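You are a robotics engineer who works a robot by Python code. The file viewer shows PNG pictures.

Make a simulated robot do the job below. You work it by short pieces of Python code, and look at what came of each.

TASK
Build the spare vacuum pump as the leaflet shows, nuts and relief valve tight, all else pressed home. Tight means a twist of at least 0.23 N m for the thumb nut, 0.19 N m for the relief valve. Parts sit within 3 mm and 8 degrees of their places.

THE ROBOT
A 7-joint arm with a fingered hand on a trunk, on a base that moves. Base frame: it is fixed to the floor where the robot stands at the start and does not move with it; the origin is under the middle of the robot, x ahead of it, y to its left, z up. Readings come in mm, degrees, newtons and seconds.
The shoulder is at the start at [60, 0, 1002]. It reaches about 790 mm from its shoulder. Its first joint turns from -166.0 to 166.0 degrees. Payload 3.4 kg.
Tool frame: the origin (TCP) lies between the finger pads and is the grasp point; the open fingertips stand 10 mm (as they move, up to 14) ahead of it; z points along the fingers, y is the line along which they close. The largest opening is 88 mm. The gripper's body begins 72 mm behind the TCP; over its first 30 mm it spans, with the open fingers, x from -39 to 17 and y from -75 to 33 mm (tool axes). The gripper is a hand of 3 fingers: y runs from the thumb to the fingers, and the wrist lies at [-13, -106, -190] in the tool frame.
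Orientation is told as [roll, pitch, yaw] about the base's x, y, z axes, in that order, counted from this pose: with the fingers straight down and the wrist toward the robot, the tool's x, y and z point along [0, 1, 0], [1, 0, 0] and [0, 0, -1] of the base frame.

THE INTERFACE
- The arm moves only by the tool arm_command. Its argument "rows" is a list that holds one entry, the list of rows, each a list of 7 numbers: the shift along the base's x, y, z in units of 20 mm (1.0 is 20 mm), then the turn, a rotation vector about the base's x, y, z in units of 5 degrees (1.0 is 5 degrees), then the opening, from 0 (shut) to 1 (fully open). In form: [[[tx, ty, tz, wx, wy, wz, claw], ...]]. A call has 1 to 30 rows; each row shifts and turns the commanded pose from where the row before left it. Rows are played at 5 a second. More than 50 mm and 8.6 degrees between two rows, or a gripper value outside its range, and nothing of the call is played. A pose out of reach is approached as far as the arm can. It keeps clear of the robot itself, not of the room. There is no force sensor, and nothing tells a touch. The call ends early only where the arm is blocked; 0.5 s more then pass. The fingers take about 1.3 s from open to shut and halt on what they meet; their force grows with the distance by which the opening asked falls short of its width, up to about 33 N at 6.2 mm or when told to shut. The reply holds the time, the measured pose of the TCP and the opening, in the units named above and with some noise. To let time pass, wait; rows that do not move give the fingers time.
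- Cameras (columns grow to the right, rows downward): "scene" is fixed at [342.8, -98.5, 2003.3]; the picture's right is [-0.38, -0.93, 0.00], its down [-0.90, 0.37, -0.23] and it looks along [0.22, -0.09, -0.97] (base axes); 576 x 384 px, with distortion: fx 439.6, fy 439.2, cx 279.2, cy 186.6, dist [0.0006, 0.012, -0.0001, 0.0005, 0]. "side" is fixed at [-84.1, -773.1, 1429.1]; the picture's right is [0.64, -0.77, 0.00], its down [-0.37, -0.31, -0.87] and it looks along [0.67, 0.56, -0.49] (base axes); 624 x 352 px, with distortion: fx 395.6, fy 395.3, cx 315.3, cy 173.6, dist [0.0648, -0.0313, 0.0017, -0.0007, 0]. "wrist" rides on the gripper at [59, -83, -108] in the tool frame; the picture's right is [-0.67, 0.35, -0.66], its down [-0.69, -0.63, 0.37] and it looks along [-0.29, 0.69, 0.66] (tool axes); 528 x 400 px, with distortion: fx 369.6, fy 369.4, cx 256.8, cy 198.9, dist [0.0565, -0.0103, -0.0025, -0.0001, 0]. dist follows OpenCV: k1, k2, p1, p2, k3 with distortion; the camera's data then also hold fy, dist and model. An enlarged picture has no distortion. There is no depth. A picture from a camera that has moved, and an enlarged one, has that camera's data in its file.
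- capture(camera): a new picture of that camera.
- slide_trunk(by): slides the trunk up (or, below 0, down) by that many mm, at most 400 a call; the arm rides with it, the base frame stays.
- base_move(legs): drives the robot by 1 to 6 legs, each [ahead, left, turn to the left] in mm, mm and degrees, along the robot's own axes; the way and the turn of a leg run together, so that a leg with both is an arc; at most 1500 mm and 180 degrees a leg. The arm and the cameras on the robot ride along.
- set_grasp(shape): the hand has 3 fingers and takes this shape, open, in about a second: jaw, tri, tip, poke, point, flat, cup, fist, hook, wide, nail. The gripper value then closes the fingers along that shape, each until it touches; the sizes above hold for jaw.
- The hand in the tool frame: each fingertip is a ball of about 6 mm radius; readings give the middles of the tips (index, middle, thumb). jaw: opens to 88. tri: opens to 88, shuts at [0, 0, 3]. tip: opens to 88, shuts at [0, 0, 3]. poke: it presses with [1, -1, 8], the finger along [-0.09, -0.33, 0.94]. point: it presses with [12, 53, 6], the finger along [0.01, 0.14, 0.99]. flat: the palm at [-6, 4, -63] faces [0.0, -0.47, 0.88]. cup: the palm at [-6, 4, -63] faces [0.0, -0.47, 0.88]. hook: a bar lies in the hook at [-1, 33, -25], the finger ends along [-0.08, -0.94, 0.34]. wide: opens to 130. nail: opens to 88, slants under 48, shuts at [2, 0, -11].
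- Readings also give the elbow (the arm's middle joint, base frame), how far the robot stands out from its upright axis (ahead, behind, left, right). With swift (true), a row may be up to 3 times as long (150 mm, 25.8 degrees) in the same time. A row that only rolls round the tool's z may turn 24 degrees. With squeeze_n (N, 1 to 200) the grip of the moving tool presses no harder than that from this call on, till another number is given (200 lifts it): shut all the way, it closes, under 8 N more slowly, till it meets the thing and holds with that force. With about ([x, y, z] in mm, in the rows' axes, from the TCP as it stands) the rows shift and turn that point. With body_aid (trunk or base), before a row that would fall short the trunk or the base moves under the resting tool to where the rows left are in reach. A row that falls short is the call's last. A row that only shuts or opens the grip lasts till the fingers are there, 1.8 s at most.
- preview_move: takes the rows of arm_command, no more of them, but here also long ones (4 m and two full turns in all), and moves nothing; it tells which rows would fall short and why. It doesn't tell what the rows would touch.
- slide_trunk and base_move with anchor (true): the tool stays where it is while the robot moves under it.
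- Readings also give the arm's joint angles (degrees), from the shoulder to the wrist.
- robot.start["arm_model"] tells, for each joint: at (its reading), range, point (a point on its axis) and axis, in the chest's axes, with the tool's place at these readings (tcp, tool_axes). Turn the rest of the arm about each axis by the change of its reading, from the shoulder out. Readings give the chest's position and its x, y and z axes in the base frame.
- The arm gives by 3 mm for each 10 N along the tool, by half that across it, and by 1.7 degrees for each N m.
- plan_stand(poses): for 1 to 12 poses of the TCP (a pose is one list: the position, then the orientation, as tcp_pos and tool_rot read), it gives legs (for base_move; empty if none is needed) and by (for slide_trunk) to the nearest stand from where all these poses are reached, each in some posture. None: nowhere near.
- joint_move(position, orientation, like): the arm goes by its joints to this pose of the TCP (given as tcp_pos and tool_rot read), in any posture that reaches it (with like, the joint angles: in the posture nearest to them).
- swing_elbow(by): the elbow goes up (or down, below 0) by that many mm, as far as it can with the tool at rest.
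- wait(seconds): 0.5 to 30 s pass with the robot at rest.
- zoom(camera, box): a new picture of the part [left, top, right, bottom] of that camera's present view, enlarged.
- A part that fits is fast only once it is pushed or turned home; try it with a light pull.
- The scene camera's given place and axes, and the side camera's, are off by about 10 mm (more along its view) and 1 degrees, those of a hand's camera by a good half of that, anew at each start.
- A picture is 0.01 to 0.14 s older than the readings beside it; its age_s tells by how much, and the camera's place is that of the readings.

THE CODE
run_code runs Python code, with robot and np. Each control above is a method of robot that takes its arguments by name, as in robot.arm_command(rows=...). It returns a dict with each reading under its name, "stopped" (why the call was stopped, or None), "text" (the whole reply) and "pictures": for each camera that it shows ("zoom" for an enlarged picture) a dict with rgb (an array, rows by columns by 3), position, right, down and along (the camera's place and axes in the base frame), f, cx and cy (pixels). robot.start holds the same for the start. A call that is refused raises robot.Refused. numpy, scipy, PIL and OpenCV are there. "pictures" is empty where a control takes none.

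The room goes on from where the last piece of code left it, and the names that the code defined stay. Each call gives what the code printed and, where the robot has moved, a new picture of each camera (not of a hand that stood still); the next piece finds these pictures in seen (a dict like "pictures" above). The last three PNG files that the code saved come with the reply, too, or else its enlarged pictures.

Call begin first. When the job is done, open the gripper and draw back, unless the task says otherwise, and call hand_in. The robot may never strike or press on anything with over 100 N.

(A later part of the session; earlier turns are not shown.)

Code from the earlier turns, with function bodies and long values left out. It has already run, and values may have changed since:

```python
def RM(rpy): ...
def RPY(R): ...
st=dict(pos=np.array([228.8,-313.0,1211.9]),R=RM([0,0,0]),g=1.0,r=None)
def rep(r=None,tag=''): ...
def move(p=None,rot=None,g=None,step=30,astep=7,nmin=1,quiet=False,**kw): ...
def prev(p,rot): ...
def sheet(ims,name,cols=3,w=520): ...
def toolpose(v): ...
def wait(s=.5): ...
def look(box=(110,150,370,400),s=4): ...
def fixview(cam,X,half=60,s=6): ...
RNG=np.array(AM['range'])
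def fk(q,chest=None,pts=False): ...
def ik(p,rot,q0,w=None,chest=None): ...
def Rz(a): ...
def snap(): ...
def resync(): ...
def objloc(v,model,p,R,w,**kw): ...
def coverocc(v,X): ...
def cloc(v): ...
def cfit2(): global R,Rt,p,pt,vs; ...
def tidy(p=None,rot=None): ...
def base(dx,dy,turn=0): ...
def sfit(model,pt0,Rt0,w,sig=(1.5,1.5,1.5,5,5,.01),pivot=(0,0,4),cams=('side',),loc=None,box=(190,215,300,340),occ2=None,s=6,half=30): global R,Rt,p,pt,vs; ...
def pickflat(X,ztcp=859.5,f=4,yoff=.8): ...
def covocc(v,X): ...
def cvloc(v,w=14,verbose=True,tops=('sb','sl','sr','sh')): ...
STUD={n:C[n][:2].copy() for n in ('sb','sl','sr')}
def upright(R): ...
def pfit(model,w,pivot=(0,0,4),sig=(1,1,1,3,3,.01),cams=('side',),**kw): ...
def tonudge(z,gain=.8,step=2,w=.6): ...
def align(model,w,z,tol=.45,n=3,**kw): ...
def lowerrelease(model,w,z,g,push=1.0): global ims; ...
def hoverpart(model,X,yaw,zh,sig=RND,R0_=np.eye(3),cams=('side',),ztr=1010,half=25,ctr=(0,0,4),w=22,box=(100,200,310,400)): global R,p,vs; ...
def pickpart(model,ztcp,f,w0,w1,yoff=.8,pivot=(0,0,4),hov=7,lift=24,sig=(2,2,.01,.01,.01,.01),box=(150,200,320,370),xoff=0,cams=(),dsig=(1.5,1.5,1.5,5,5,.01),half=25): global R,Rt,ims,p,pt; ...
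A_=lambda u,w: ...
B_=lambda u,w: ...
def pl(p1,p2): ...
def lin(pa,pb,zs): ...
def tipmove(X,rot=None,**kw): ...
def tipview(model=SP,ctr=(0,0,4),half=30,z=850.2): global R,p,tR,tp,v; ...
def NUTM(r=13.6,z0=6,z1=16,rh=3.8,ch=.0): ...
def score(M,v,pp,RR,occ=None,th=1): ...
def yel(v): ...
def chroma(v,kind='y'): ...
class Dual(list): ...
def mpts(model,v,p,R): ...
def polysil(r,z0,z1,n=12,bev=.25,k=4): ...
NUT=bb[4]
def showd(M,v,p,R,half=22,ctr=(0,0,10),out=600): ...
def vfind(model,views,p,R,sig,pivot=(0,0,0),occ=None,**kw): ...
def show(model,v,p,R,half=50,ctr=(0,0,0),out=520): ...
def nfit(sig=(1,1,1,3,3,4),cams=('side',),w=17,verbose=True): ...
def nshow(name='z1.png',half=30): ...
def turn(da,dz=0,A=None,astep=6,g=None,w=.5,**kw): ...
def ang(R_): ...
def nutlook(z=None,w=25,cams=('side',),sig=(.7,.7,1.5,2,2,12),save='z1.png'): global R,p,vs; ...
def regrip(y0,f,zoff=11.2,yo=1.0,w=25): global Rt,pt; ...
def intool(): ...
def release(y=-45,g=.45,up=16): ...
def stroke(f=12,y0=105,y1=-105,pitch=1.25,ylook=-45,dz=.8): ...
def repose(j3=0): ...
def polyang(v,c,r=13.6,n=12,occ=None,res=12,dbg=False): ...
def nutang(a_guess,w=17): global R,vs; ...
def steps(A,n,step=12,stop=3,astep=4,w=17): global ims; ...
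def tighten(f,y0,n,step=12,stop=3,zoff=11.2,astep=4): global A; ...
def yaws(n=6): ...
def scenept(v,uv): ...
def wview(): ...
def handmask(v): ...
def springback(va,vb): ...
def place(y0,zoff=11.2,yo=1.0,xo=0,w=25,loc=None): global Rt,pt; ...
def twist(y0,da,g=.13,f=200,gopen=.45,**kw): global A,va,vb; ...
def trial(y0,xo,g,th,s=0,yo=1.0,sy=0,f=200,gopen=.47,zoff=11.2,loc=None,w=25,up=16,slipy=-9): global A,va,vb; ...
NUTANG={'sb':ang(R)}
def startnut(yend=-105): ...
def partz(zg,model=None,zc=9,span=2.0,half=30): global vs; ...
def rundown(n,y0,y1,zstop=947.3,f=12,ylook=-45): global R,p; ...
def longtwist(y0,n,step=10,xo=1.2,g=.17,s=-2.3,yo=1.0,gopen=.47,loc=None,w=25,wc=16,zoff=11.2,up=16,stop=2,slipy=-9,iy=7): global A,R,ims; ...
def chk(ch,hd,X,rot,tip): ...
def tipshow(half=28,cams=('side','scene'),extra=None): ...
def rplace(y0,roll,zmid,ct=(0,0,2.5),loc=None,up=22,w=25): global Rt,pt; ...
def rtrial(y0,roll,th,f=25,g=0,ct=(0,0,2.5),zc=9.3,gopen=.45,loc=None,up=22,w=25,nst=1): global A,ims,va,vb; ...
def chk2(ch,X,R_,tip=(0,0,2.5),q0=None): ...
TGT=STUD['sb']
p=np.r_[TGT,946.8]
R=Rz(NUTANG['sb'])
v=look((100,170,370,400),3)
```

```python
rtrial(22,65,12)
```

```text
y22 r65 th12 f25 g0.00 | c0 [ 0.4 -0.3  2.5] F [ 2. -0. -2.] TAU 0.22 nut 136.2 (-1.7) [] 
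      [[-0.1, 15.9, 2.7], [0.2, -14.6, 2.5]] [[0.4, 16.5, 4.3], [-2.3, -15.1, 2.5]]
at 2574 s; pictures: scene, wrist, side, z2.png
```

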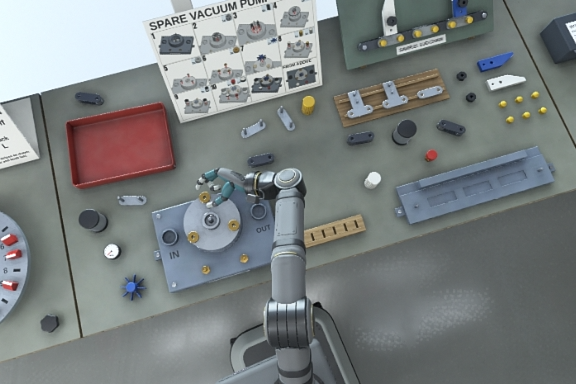

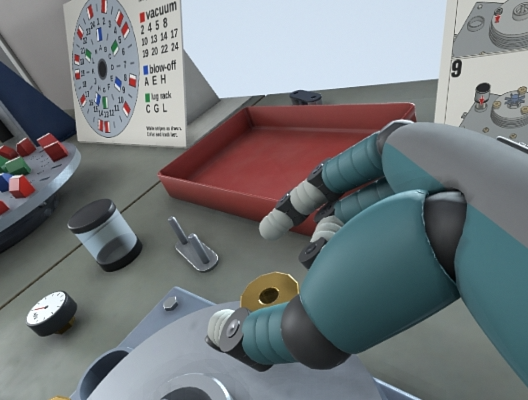

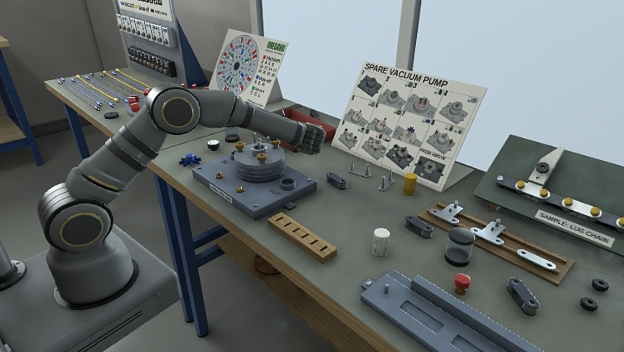

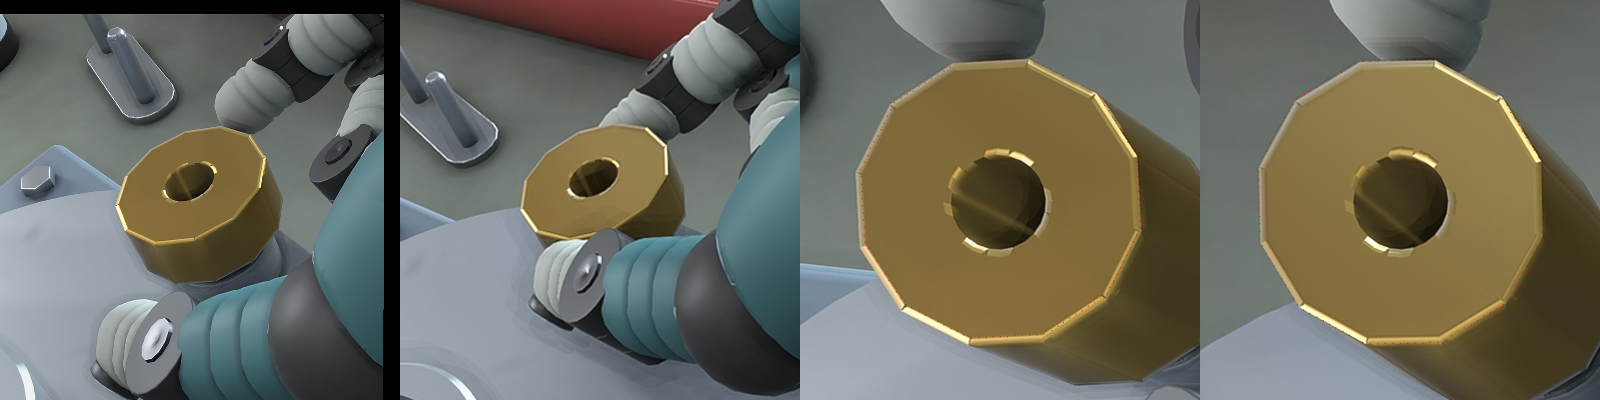

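```python
rtrial(25,65,20)
```

```text
y25 r65 th20 f25 g0.00 | c0 [ 0.  -0.1  2.3] F [ 8. -3. -4.] TAU 0.24 nut 131.3 (-4.6) [] 
      [[0.3, 16.3, 3.3], [0.0, -16.1, 2.8]] [[-0.3, 17.9, 2.4], [-1.1, -13.4, 2.8]]
at 2589 s; pictures: scene, wrist, side, z2.png
```

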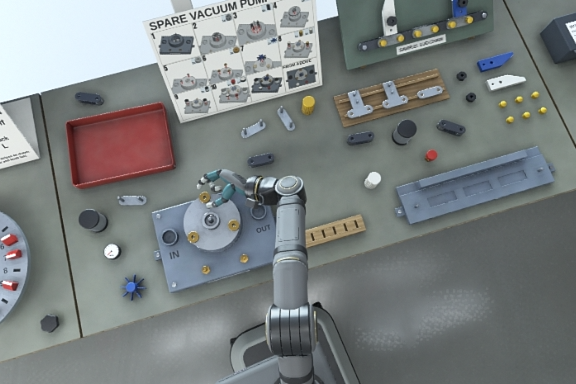

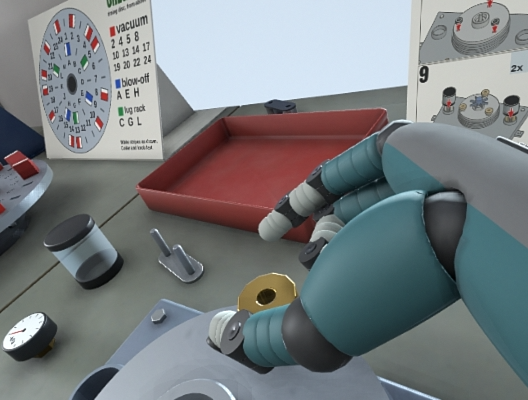

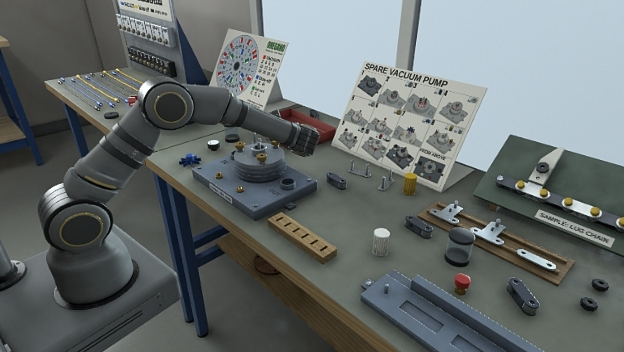

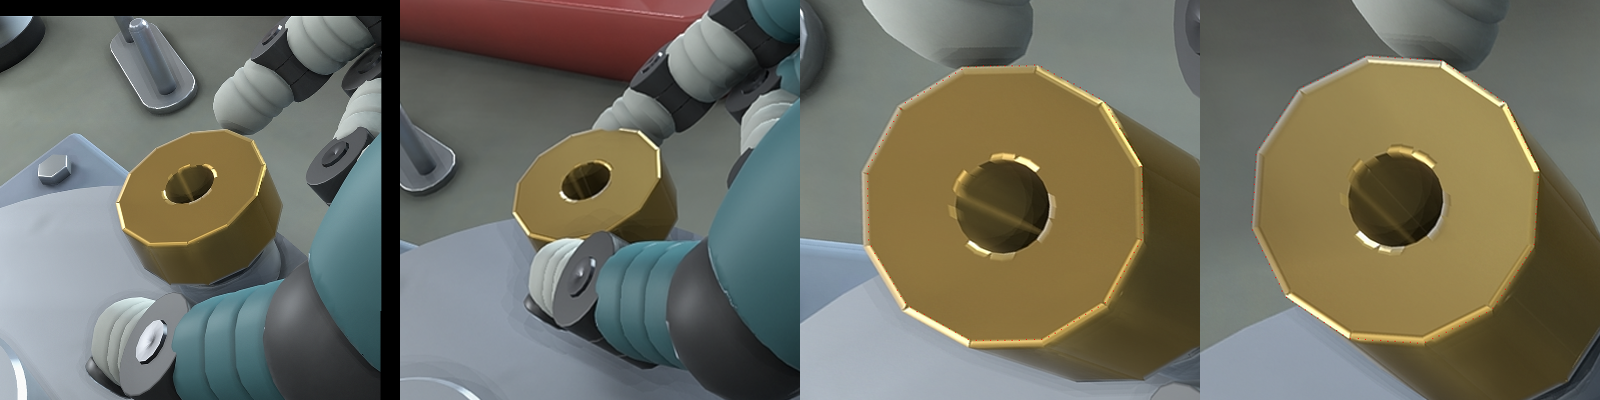

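```python
for i in range(3):
    tau,da=rtrial(25,65,22,f=30)
```

```text
y25 r65 th22 f30 g0.00 | c0 [0.4 0.3 3.1] F [ 3. -2. -1.] TAU 0.27 nut 126.5 (-4.5) [] 
      [[-0.5, 15.5, 2.3], [-0.9, -16.3, 2.4]] [[0.2, 16.7, 4.4], [-0.6, -14.3, 1.3]]
y25 r65 th22 f30 g0.00 | c0 [-0.1  0.2  2.3] F [  7. -15.  -3.] TAU 0.53 nut 121.2 (-5.3) [] 
      [[1.1, 16.4, 2.9], [-0.2, -15.0, 2.1]] [[1.3, 17.6, 3.6], [-0.3, -12.7, 1.2]]
y25 r65 th22 f30 g0.00 | c0 [-0.1  0.1  2.7] F [  2. -19.  -7.] TAU 0.55 nut 119.4 (-1.6) [] 
      [[-0.1, 15.0, 2.7], [0.9, -15.6, 2.5]] [[1.2, 14.2, 4.3], [-1.0, -13.7, 1.7]]
at 2635 s; pictures: scene, wrist, side, z2.png
```

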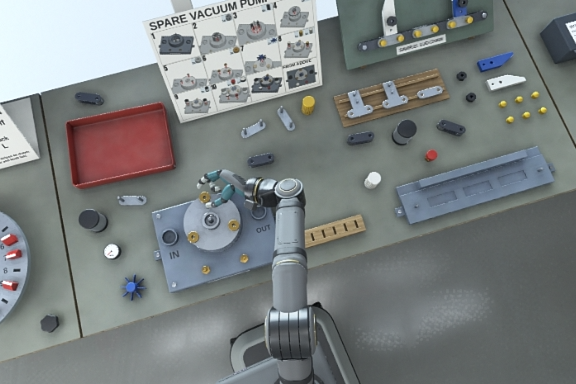

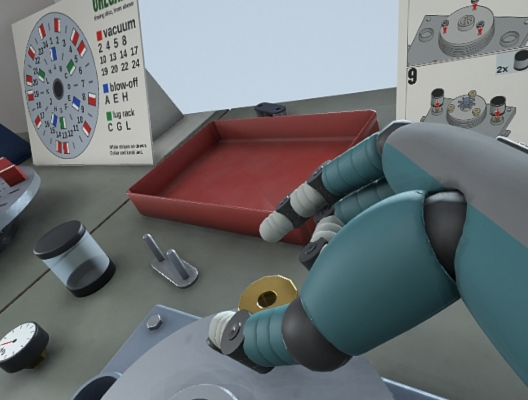

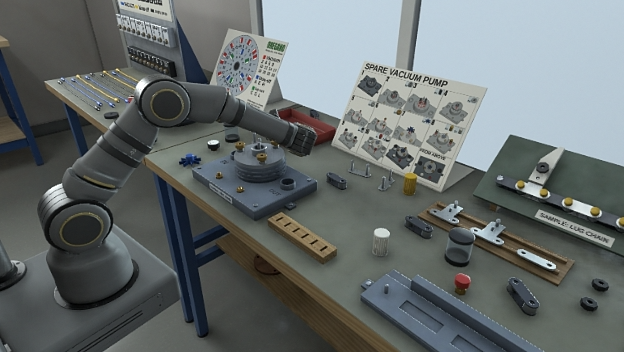

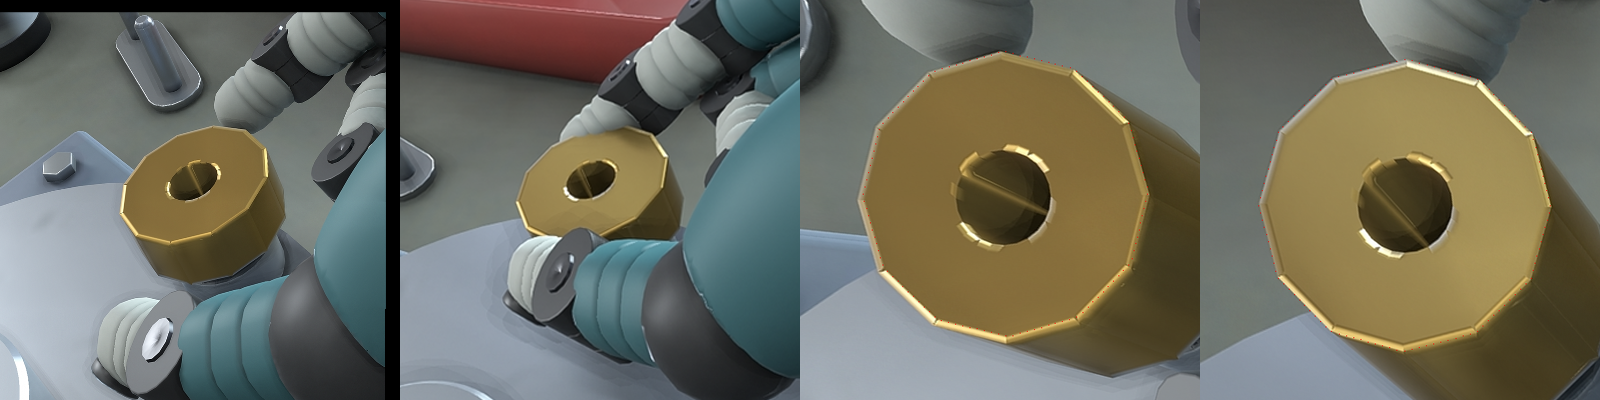

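```python
rtrial(25,65,14,f=30); rtrial(25,65,18,f=30)
```

```text
y25 r65 th14 f30 g0.00 | c0 [ 0.2 -0.1  2.3] F [ 1. 12.  4.] TAU -0.04 nut 119.0 (-0.4) [] 
      [[0.5, 17.0, 3.2], [-1.4, -15.3, 2.8]] [[0.9, 16.3, 3.3], [-1.1, -13.5, 1.6]]
y25 r65 th18 f30 g0.00 | c0 [-0.1  0.1  3.4] F [ 5. 13. -0.] TAU 0.02 nut 119.1 (-0.1) [] 
      [[0.3, 17.2, 3.3], [-0.4, -13.4, 1.9]] [[0.3, 17.2, 3.3], [-2.2, -13.0, 1.8]]
at 2666 s; pictures: scene, wrist, side, z2.png
```

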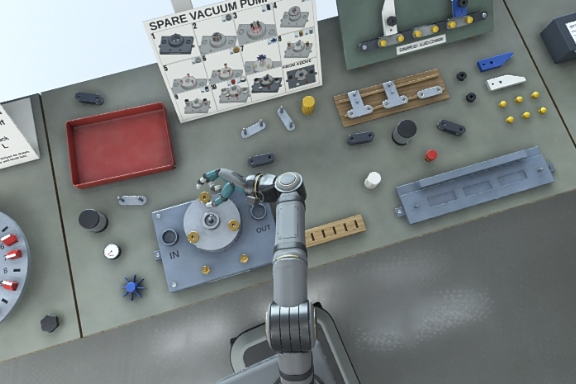

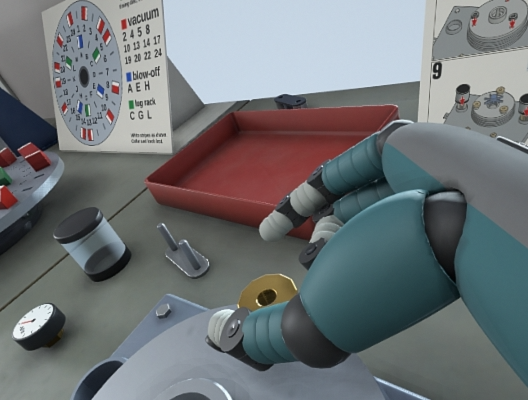

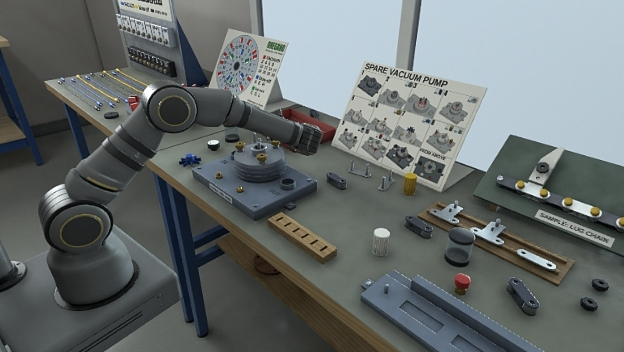

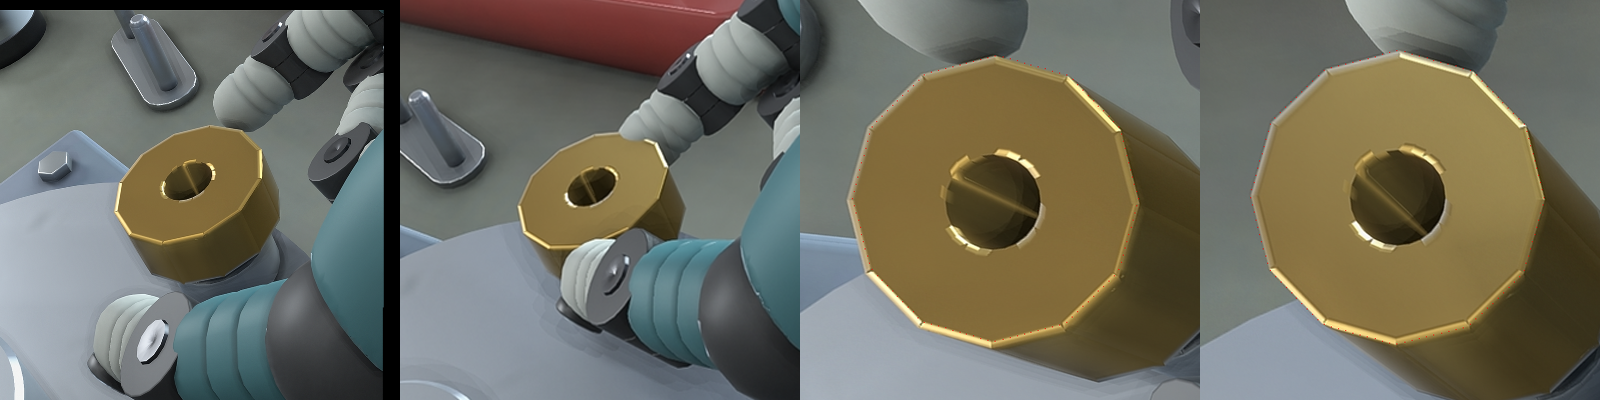

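```python
rtrial(15,65,14,f=30); rtrial(14,65,20,f=30)
```

```text
y15 r65 th14 f30 g0.00 | c0 [-0.4 -0.5  2.3] F [ 6. -1.  0.] TAU 0.17 nut 119.1 (-0.0) [] 
      [[0.4, 15.5, 2.9], [0.6, -16.4, 2.0]] [[0.6, 16.8, 4.4], [-0.5, -14.7, 1.8]]
y14 r65 th20 f30 g0.00 | c0 [ 0.2 -0.7  2.6] F [ 5. -4. -2.] TAU 0.28 nut 118.8 (-0.1) [] 
      [[0.0, 15.2, 3.0], [1.6, -16.3, 2.2]] [[-0.5, 16.1, 3.1], [-0.9, -14.2, 1.5]]
at 2694 s; pictures: scene, wrist, side, z2.png
```

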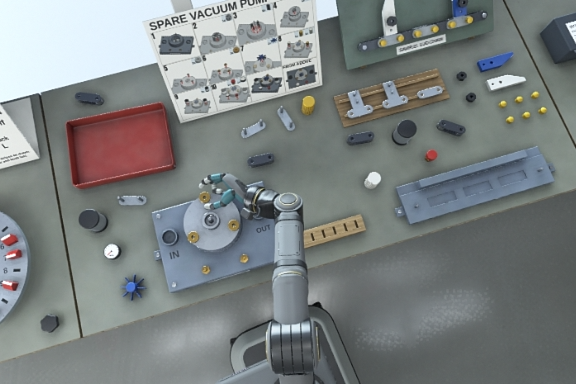

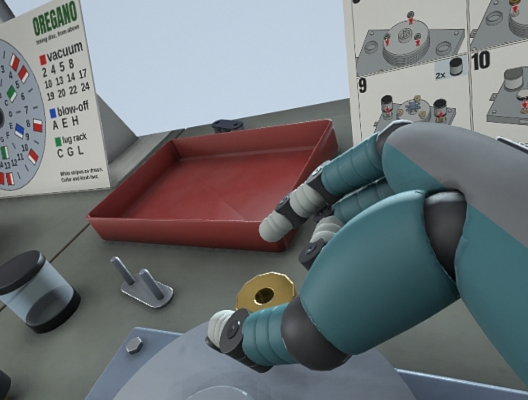

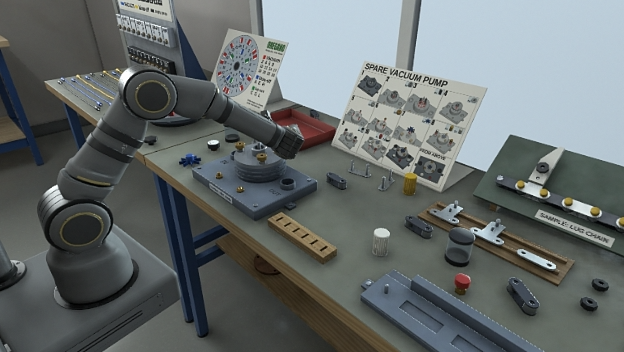

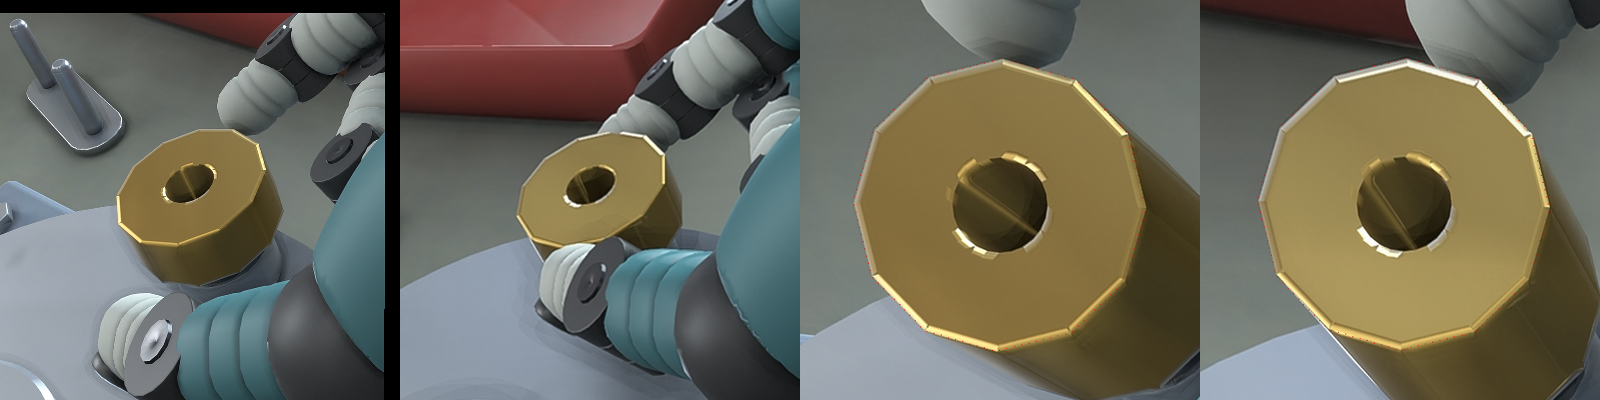

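```python
rtrial(19,65,27,f=30); NUTANG['sb']=ang(R)
```

```text
y19 r65 th27 f30 g0.00 | c0 [-0.1 -0.3  2.3] F [ 1. -7. -4.] TAU 0.32 nut 118.8 (-0.3) [] 
      [[0.1, 16.0, 2.8], [0.4, -15.9, 2.0]] [[-0.3, 16.0, 3.9], [-0.9, -14.0, 1.5]]
at 2709 s; pictures: scene, wrist, side, z2.png
```

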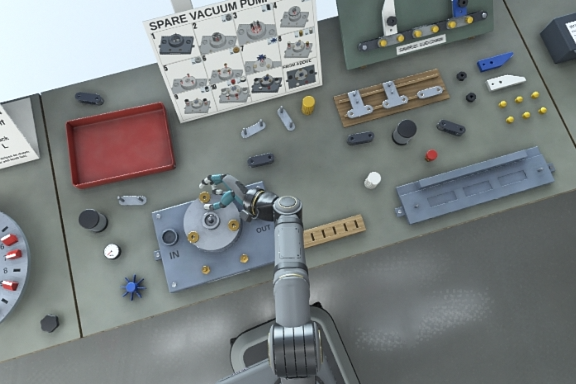

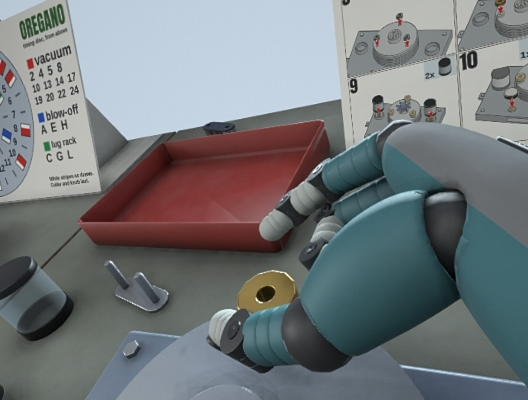

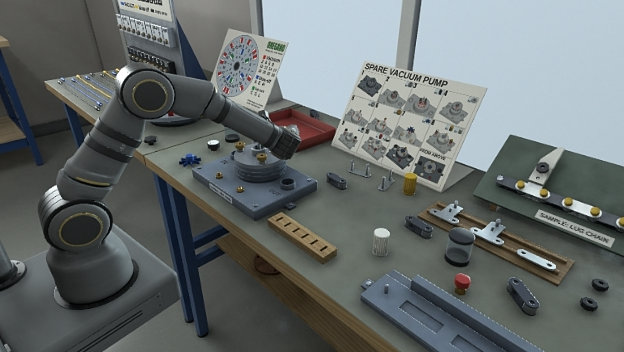

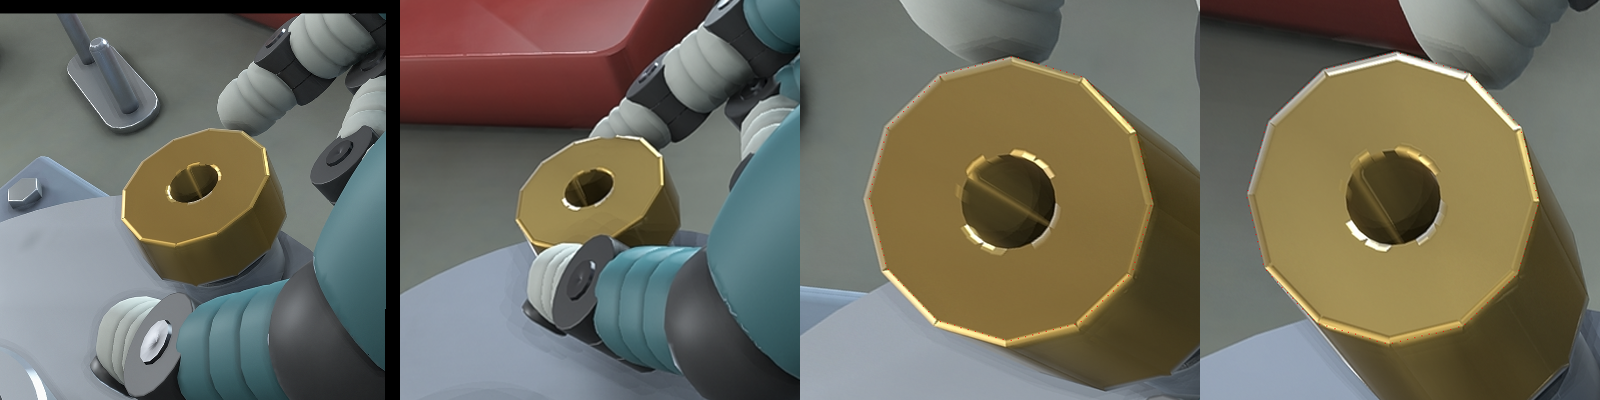

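```python
move([*st['pos'][:2],1050],step=15,quiet=True)
move([580,0,1080],[0,0,-10],step=25); 
TGT=STUD['sl']; p=np.r_[TGT,946.8]; R=Rz(NUTANG['sl'])
move([*TGT,1070],[0,0,-100],step=25)
print(prev([*TGT,1040],Rz(-100)@RM([65,0,0])))
move([*TGT,1040],Rz(-100)@RM([65,0,0]),step=25); wait(.5); print(st['r']['elbow'])
```

```text
t 2712.6 pos [ 580.     1.7 1079.9] rot [-0.1, 0.2, -10.0] err [ 0.   1.7 -0.1] [-0.06  0.21  0.  ] w 40.4 J [-22, 8, -15, 86, -11, 51, 22] stop None
 t 2715.8 pos [ 551.7   42.4 1068.5] rot [-0.1, 0.3, -100.0] err [ 0.55  4.   -1.5 ] [0.31 0.05 0.  ] w 40.4 J [-33, 45, -27, 36, -17, 116, 105] stop None
every row is in reach
fingertips at the last pose, as now bent (base frame): [[550.0, 15.0, 1038.0], [514.0, 51.0, 1050.0], [558.0, 68.0, 1038.0]]
 t 2718.3 pos [ 551.7   40.7 1040. ] rot [64.8, 0.2, -99.8] err [ 0.55  2.3  -0.  ] [0.23 0.16 0.2 ] w 40.4 J [-101, 43, -82, 109, -34, 49, 173] stop None
[96.4, 134.9, 1189.2]
at 2719 s; pictures: scene, wrist, side
```

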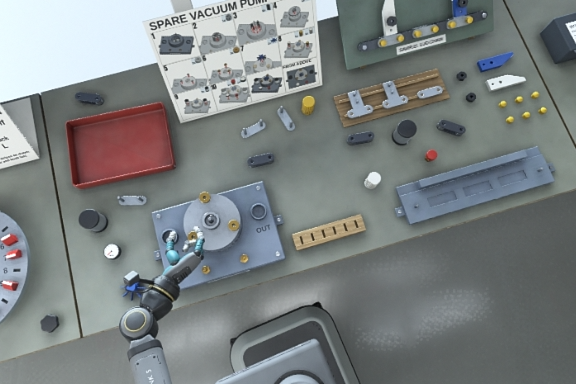

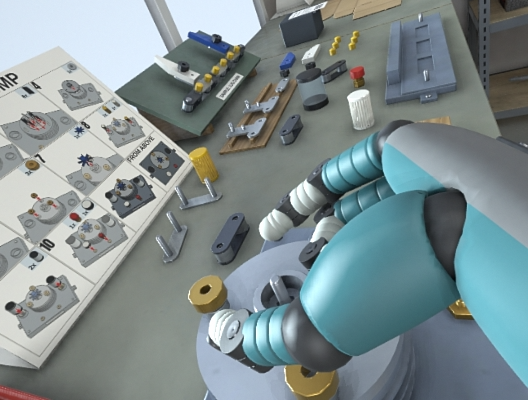

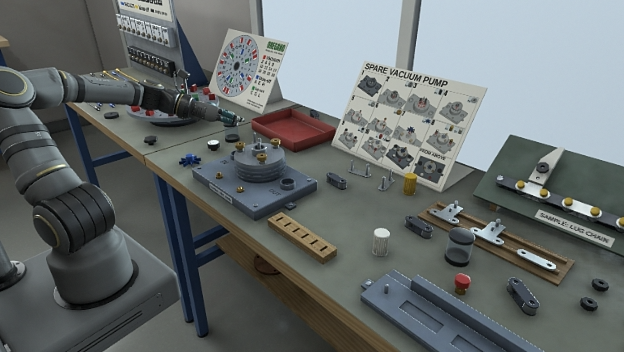

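```python
R_=Rz(-100)@RM([65,0,0]); P=np.array([*TGT,1130.])
move(P,step=20)
q,e=ik(P,R_,np.array([-50,10,-15,100,108,-70,27.])); print(q,e)
r=robot.joint_move(position=[float(a) for a in P],orientation=[float(a) for a in RPY(R_)],like=[float(a) for a in q]); st['r']=r; print(r['stopped']); wait(); resync(); rep()
move([*TGT,1000],R_,step=15); wait(.5); print(st['r']['elbow'])
v=look((100,170,370,400),3); cvloc(v,25); print(toolpose(v)[0])
```

```text
t 2720.8 pos [ 552.2   39.7 1130.1] rot [64.8, 0.1, -99.8] err [1.05 1.3  0.1 ] [0.13 0.18 0.2 ] w 40.4 J [-104, 44, -95, 99, -24, 55, 154] stop None
[-50.69   7.18 -15.   100.05 109.64 -79.75  -1.14] 2.4828042965204065e-12
None
 t 2726.8 pos [ 550.2   38.2 1129.3] rot [65.1, 0.1, -100.1] err [-1.17 -0.13 -0.17] [-0.12  0.04  0.03] w 40.1 J [-53, 8, -17, 100, 110, -79, -1] stop None
 t 2729.2 pos [550.2  38.1 999.6] rot [65.2, -0.4, -100.1] err [-0.95 -0.3  -0.4 ] [-0.43 -0.13 -0.1 ] w 40.1 J [-51, 19, -16, 112, 107, -71, 20] stop None
[177.1, 31.4, 1239.3]
locate [ 0.54  0.3   0.21  0.02 -0.05  0.05] inl 20 / 20
[551.64  38.5  999.85]
at 2730 s; pictures: scene, wrist, side, 10525_zoom.png, 10526_zoom.png, 10527_zoom.png
```

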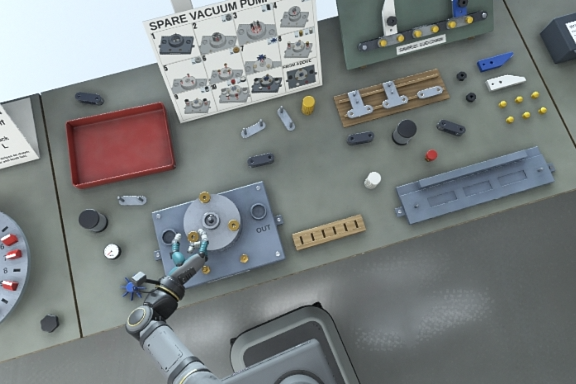

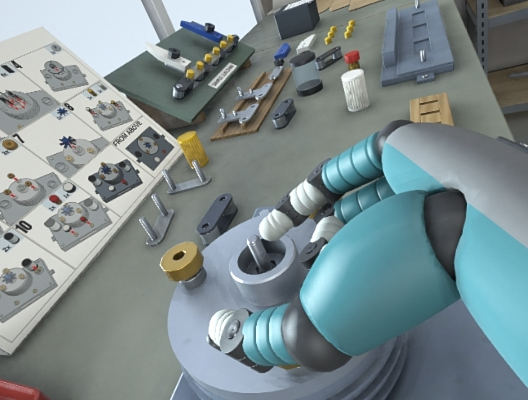

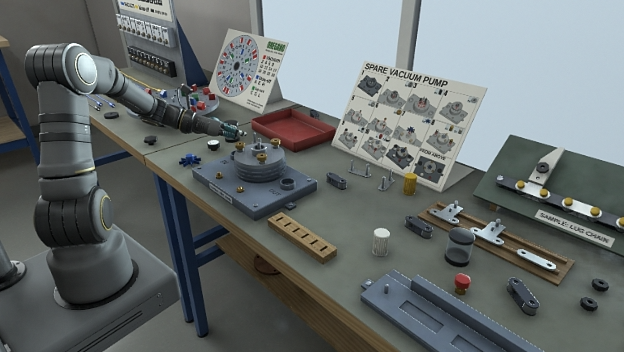

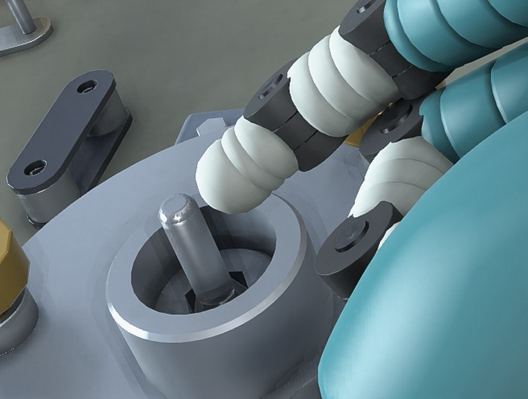

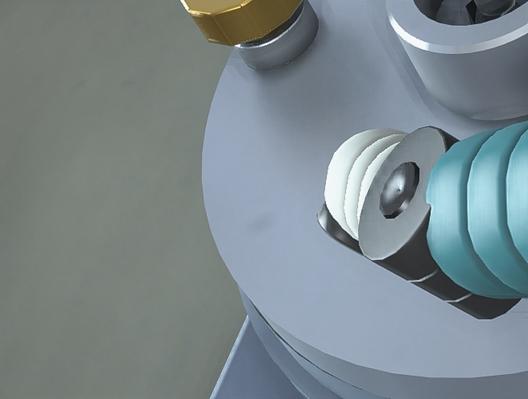

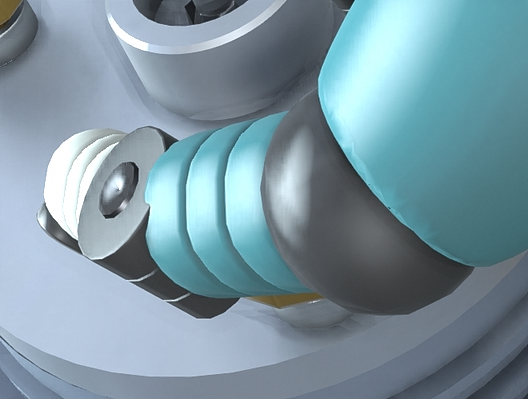

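```python
rtrial(-101,65,20,f=30)
```

```text
y-101 r65 th20 f30 g0.00 | c0 [0.  0.5 2.5] F [-4. -6. -2.] TAU 0.23 nut -94.3 (-2.2) [] 
      [[1.0, 15.3, 2.5], [1.3, -15.7, 2.7]] [[0.9, 16.2, 3.0], [-1.7, -13.9, 0.5]]
at 2745 s; pictures: scene, wrist, side, z2.png
```

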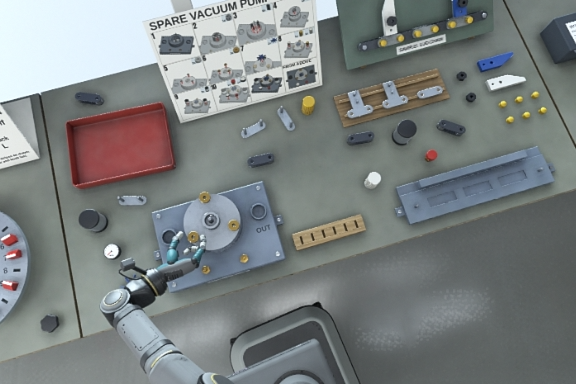

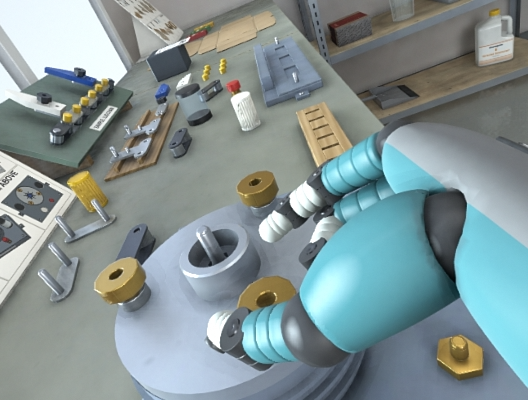

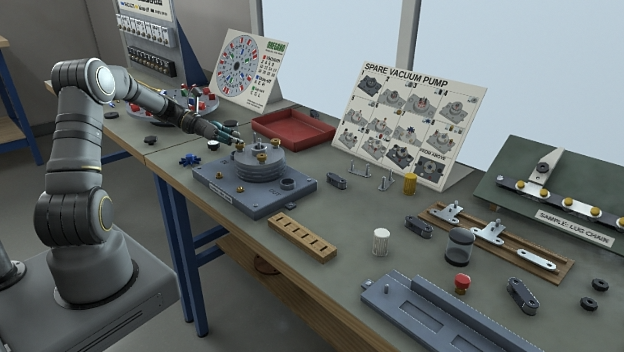

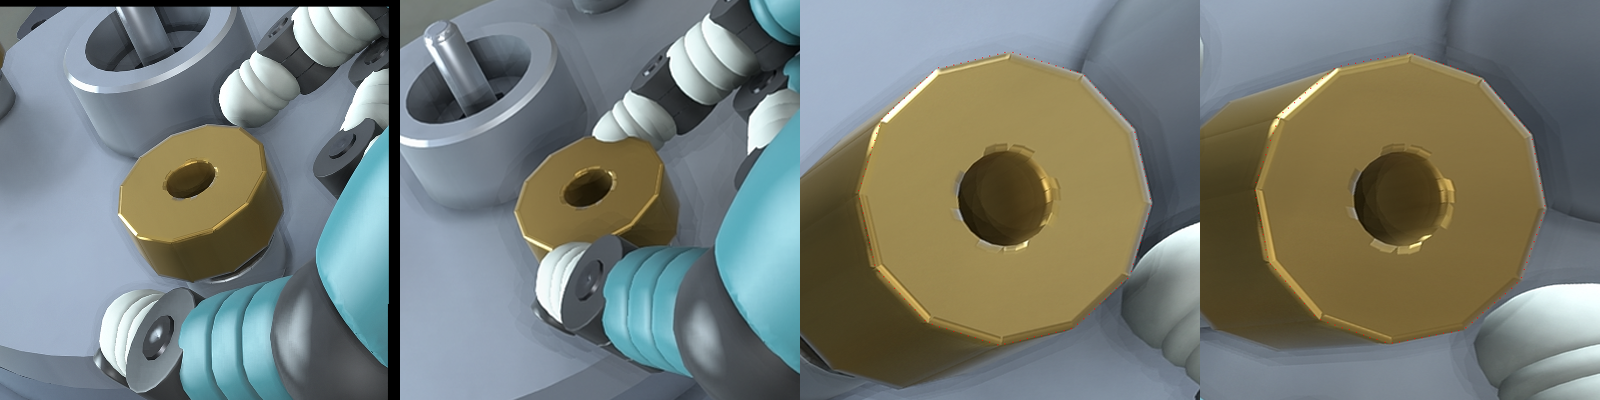

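```python
def flat_y0(mid,lead=6): 
    f=ang(R)+15+lead; return mid+((f-mid+15)%30-15)
for i in range(3):
    tau,da=rtrial(flat_y0(-103),65,26,f=30,ct=(0,0,2.2),zc=8.8)
```

```text
y-103 r65 th26 f30 g0.00 | c0 [-0.3  0.1  1.7] F [-9. -7.  2.] TAU 0.23 nut -100.7 (-6.8) [] 
      [[-0.3, 14.9, 3.4], [1.6, -16.1, 3.5]] [[0.6, 15.5, 3.1], [-0.4, -15.1, 2.4]]
y-109 r65 th26 f30 g0.00 | c0 [0.3 0.3 2.7] F [-4. -5. -2.] TAU 0.26 nut -105.6 (-5.4) [] 
      [[-0.3, 16.1, 3.0], [0.4, -15.8, 1.6]] [[1.0, 16.0, 3.6], [-1.0, -14.5, 1.1]]
y-114 r65 th26 f30 g0.00 | c0 [0.1 0.2 2.3] F [-3. -6.  2.] TAU 0.31 nut -109.8 (-4.3) [] 
      [[-0.2, 14.9, 2.7], [0.9, -16.0, 1.6]] [[-1.0, 16.5, 3.9], [-1.0, -15.5, 0.1]]
at 2791 s; pictures: scene, wrist, side, z2.png
```

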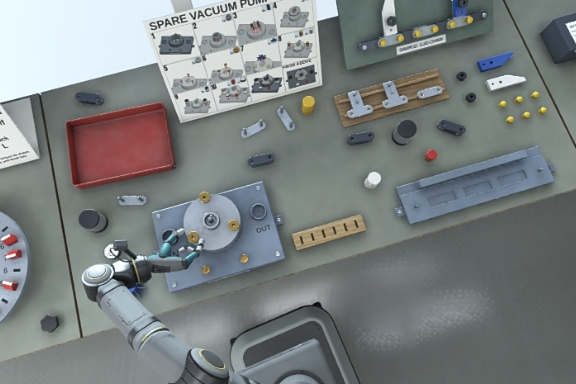

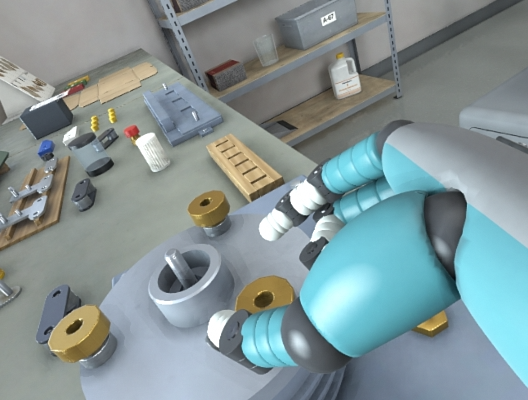

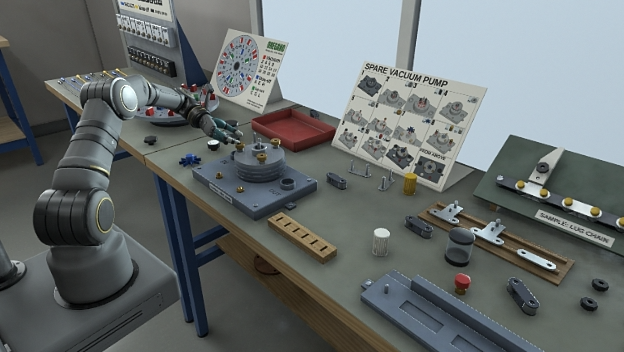

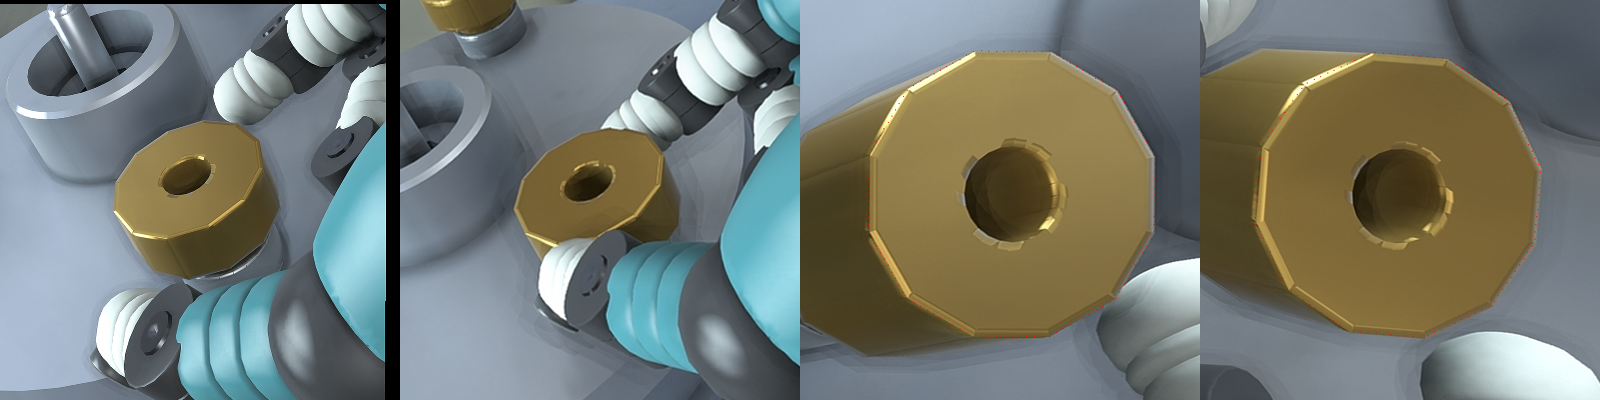

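```python
for i in range(2):
    tau,da=rtrial(flat_y0(-100),65,28,f=30,ct=(0,0,2.2),zc=8.8)
NUTANG['sl']=ang(R)
```

```text
y-88 r65 th28 f30 g0.00 | c0 [-0.7 -0.6  3. ] F [-2. -3. -7.] TAU 0.36 nut -119.0 (-10.3) [] 
      [[0.3, 14.3, 3.2], [-0.1, -16.6, 2.3]] [[-0.2, 16.3, 4.1], [-1.2, -14.9, 2.0]]
y-97 r65 th28 f30 g0.00 | c0 [-0.3  0.5  1.8] F [-6. -5.  0.] TAU 0.41 nut -128.5 (-9.5) [] 
      [[0.4, 15.0, 3.8], [0.2, -15.8, 1.3]] [[0.2, 16.0, 3.9], [-2.0, -15.1, 1.4]]
at 2825 s; pictures: scene, wrist, side, z2.png
```

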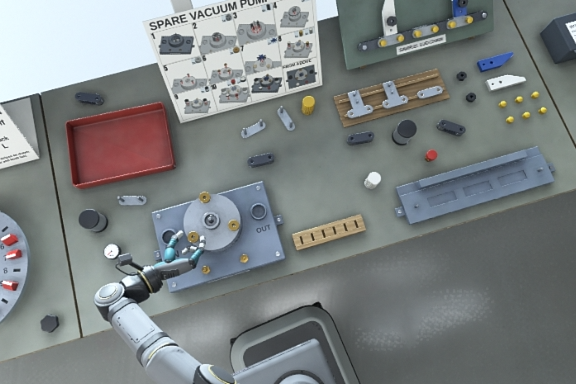

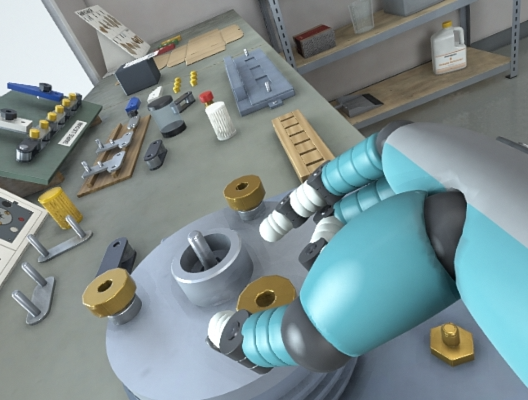

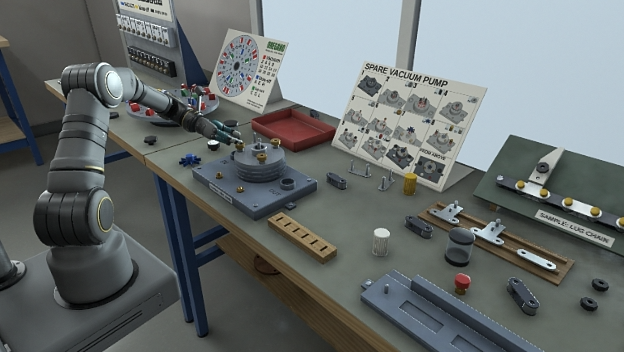

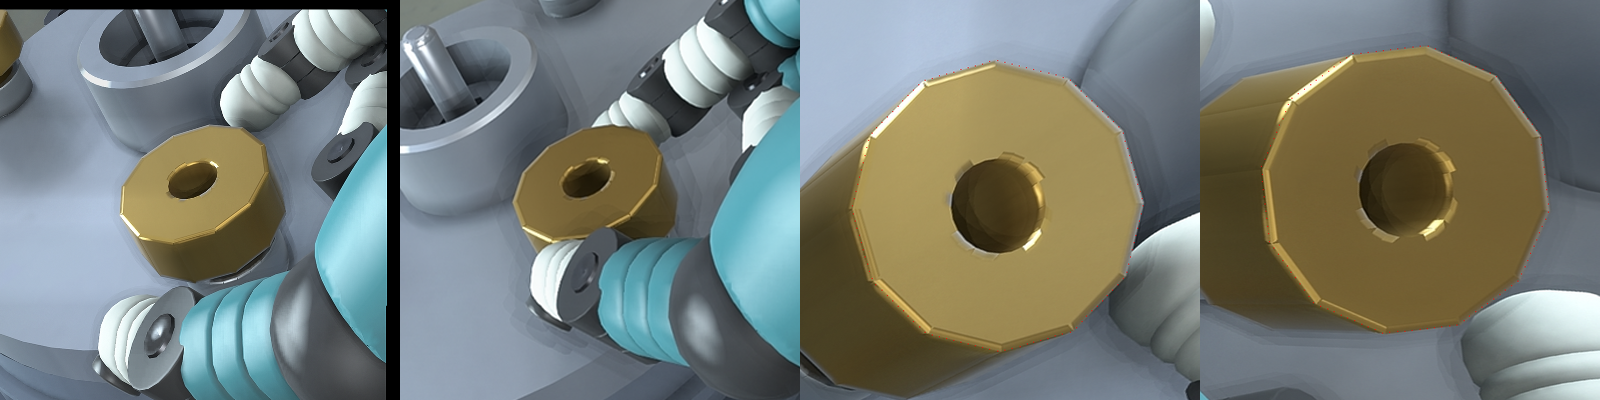

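```python
move([*st['pos'][:2],1060],step=15,quiet=True); move([*st['pos'][:2],1130],Rz(-100)@RM([65,0,0]),step=20,quiet=True)
TGT=STUD['sb']; p=np.r_[TGT,946.8]; R=Rz(NUTANG['sb'])
R_=Rz(20)@RM([65,0,0]); P=np.array([*TGT,1130.])
q,e=ik(P,R_,np.array([12,45,-10,50,78,88,-20.])); print(q,e)
r=robot.joint_move(position=[float(a) for a in P],orientation=[float(a) for a in RPY(R_)],like=[float(a) for a in q]); st['r']=r; print(r['stopped']); wait(); resync(); rep()
move([*TGT,1000],R_,step=15); wait(.5); print(st['r']['elbow'],flat_y0(20))
```

```text
[ 15.56  49.54 -10.    37.31  78.05  92.97 -12.96] 9.988724291273428e-12
None
 t 2832.4 pos [ 634.5  -20.9 1128.3] rot [64.7, 0.1, 20.0] err [ 1.03  0.49 -0.82] [-0.04 -0.12  0.06] w 39.7 J [15, 50, -12, 37, 79, 93, -13] stop None
 t 2834.8 pos [ 632.9  -21.1 1001.1] rot [64.9, 0.2, 19.9] err [ 0.31 -0.28  1.1 ] [-0.16  0.15 -0.1 ] w 39.7 J [16, 51, -6, 59, 75, 85, -34] stop None
[309.9, -116.3, 1139.8] 19.76139219600242
at 2835 s; pictures: scene, wrist, side, 10902_zoom.png
```

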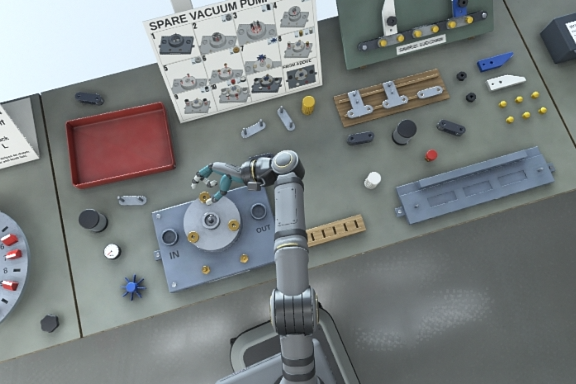

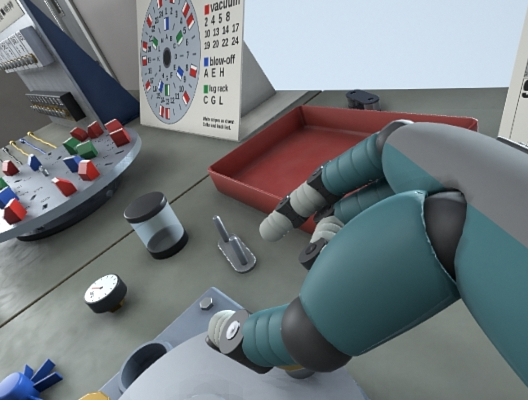

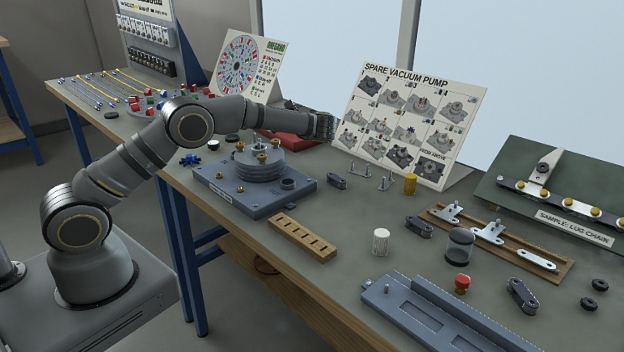

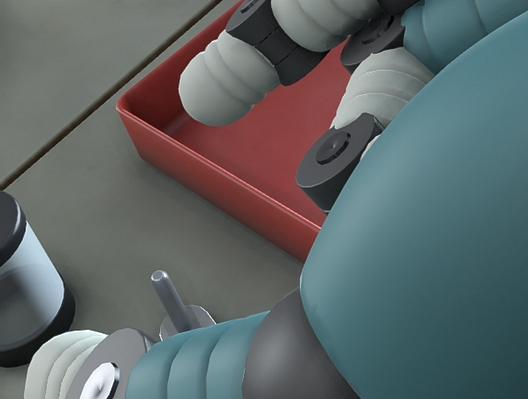

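```python
for i in range(2):
    tau,da=rtrial(flat_y0(18,7),65,28,f=30,ct=(0,0,2.0),zc=8.8)
    if tau>.38 and da<-3: break
NUTANG['sb']=ang(R)
```

```text
y20 r65 th28 f30 g0.00 | c0 [ 0.5 -0.2  2. ] F [ -5. -37. -14.] TAU 0.61 nut 115.0 (-3.8) [] 
      [[1.2, 14.8, 2.6], [1.0, -16.4, 2.2]] [[0.6, 11.9, 3.0], [2.3, -11.1, 0.3]]
at 2851 s; pictures: scene, wrist, side, z2.png
```

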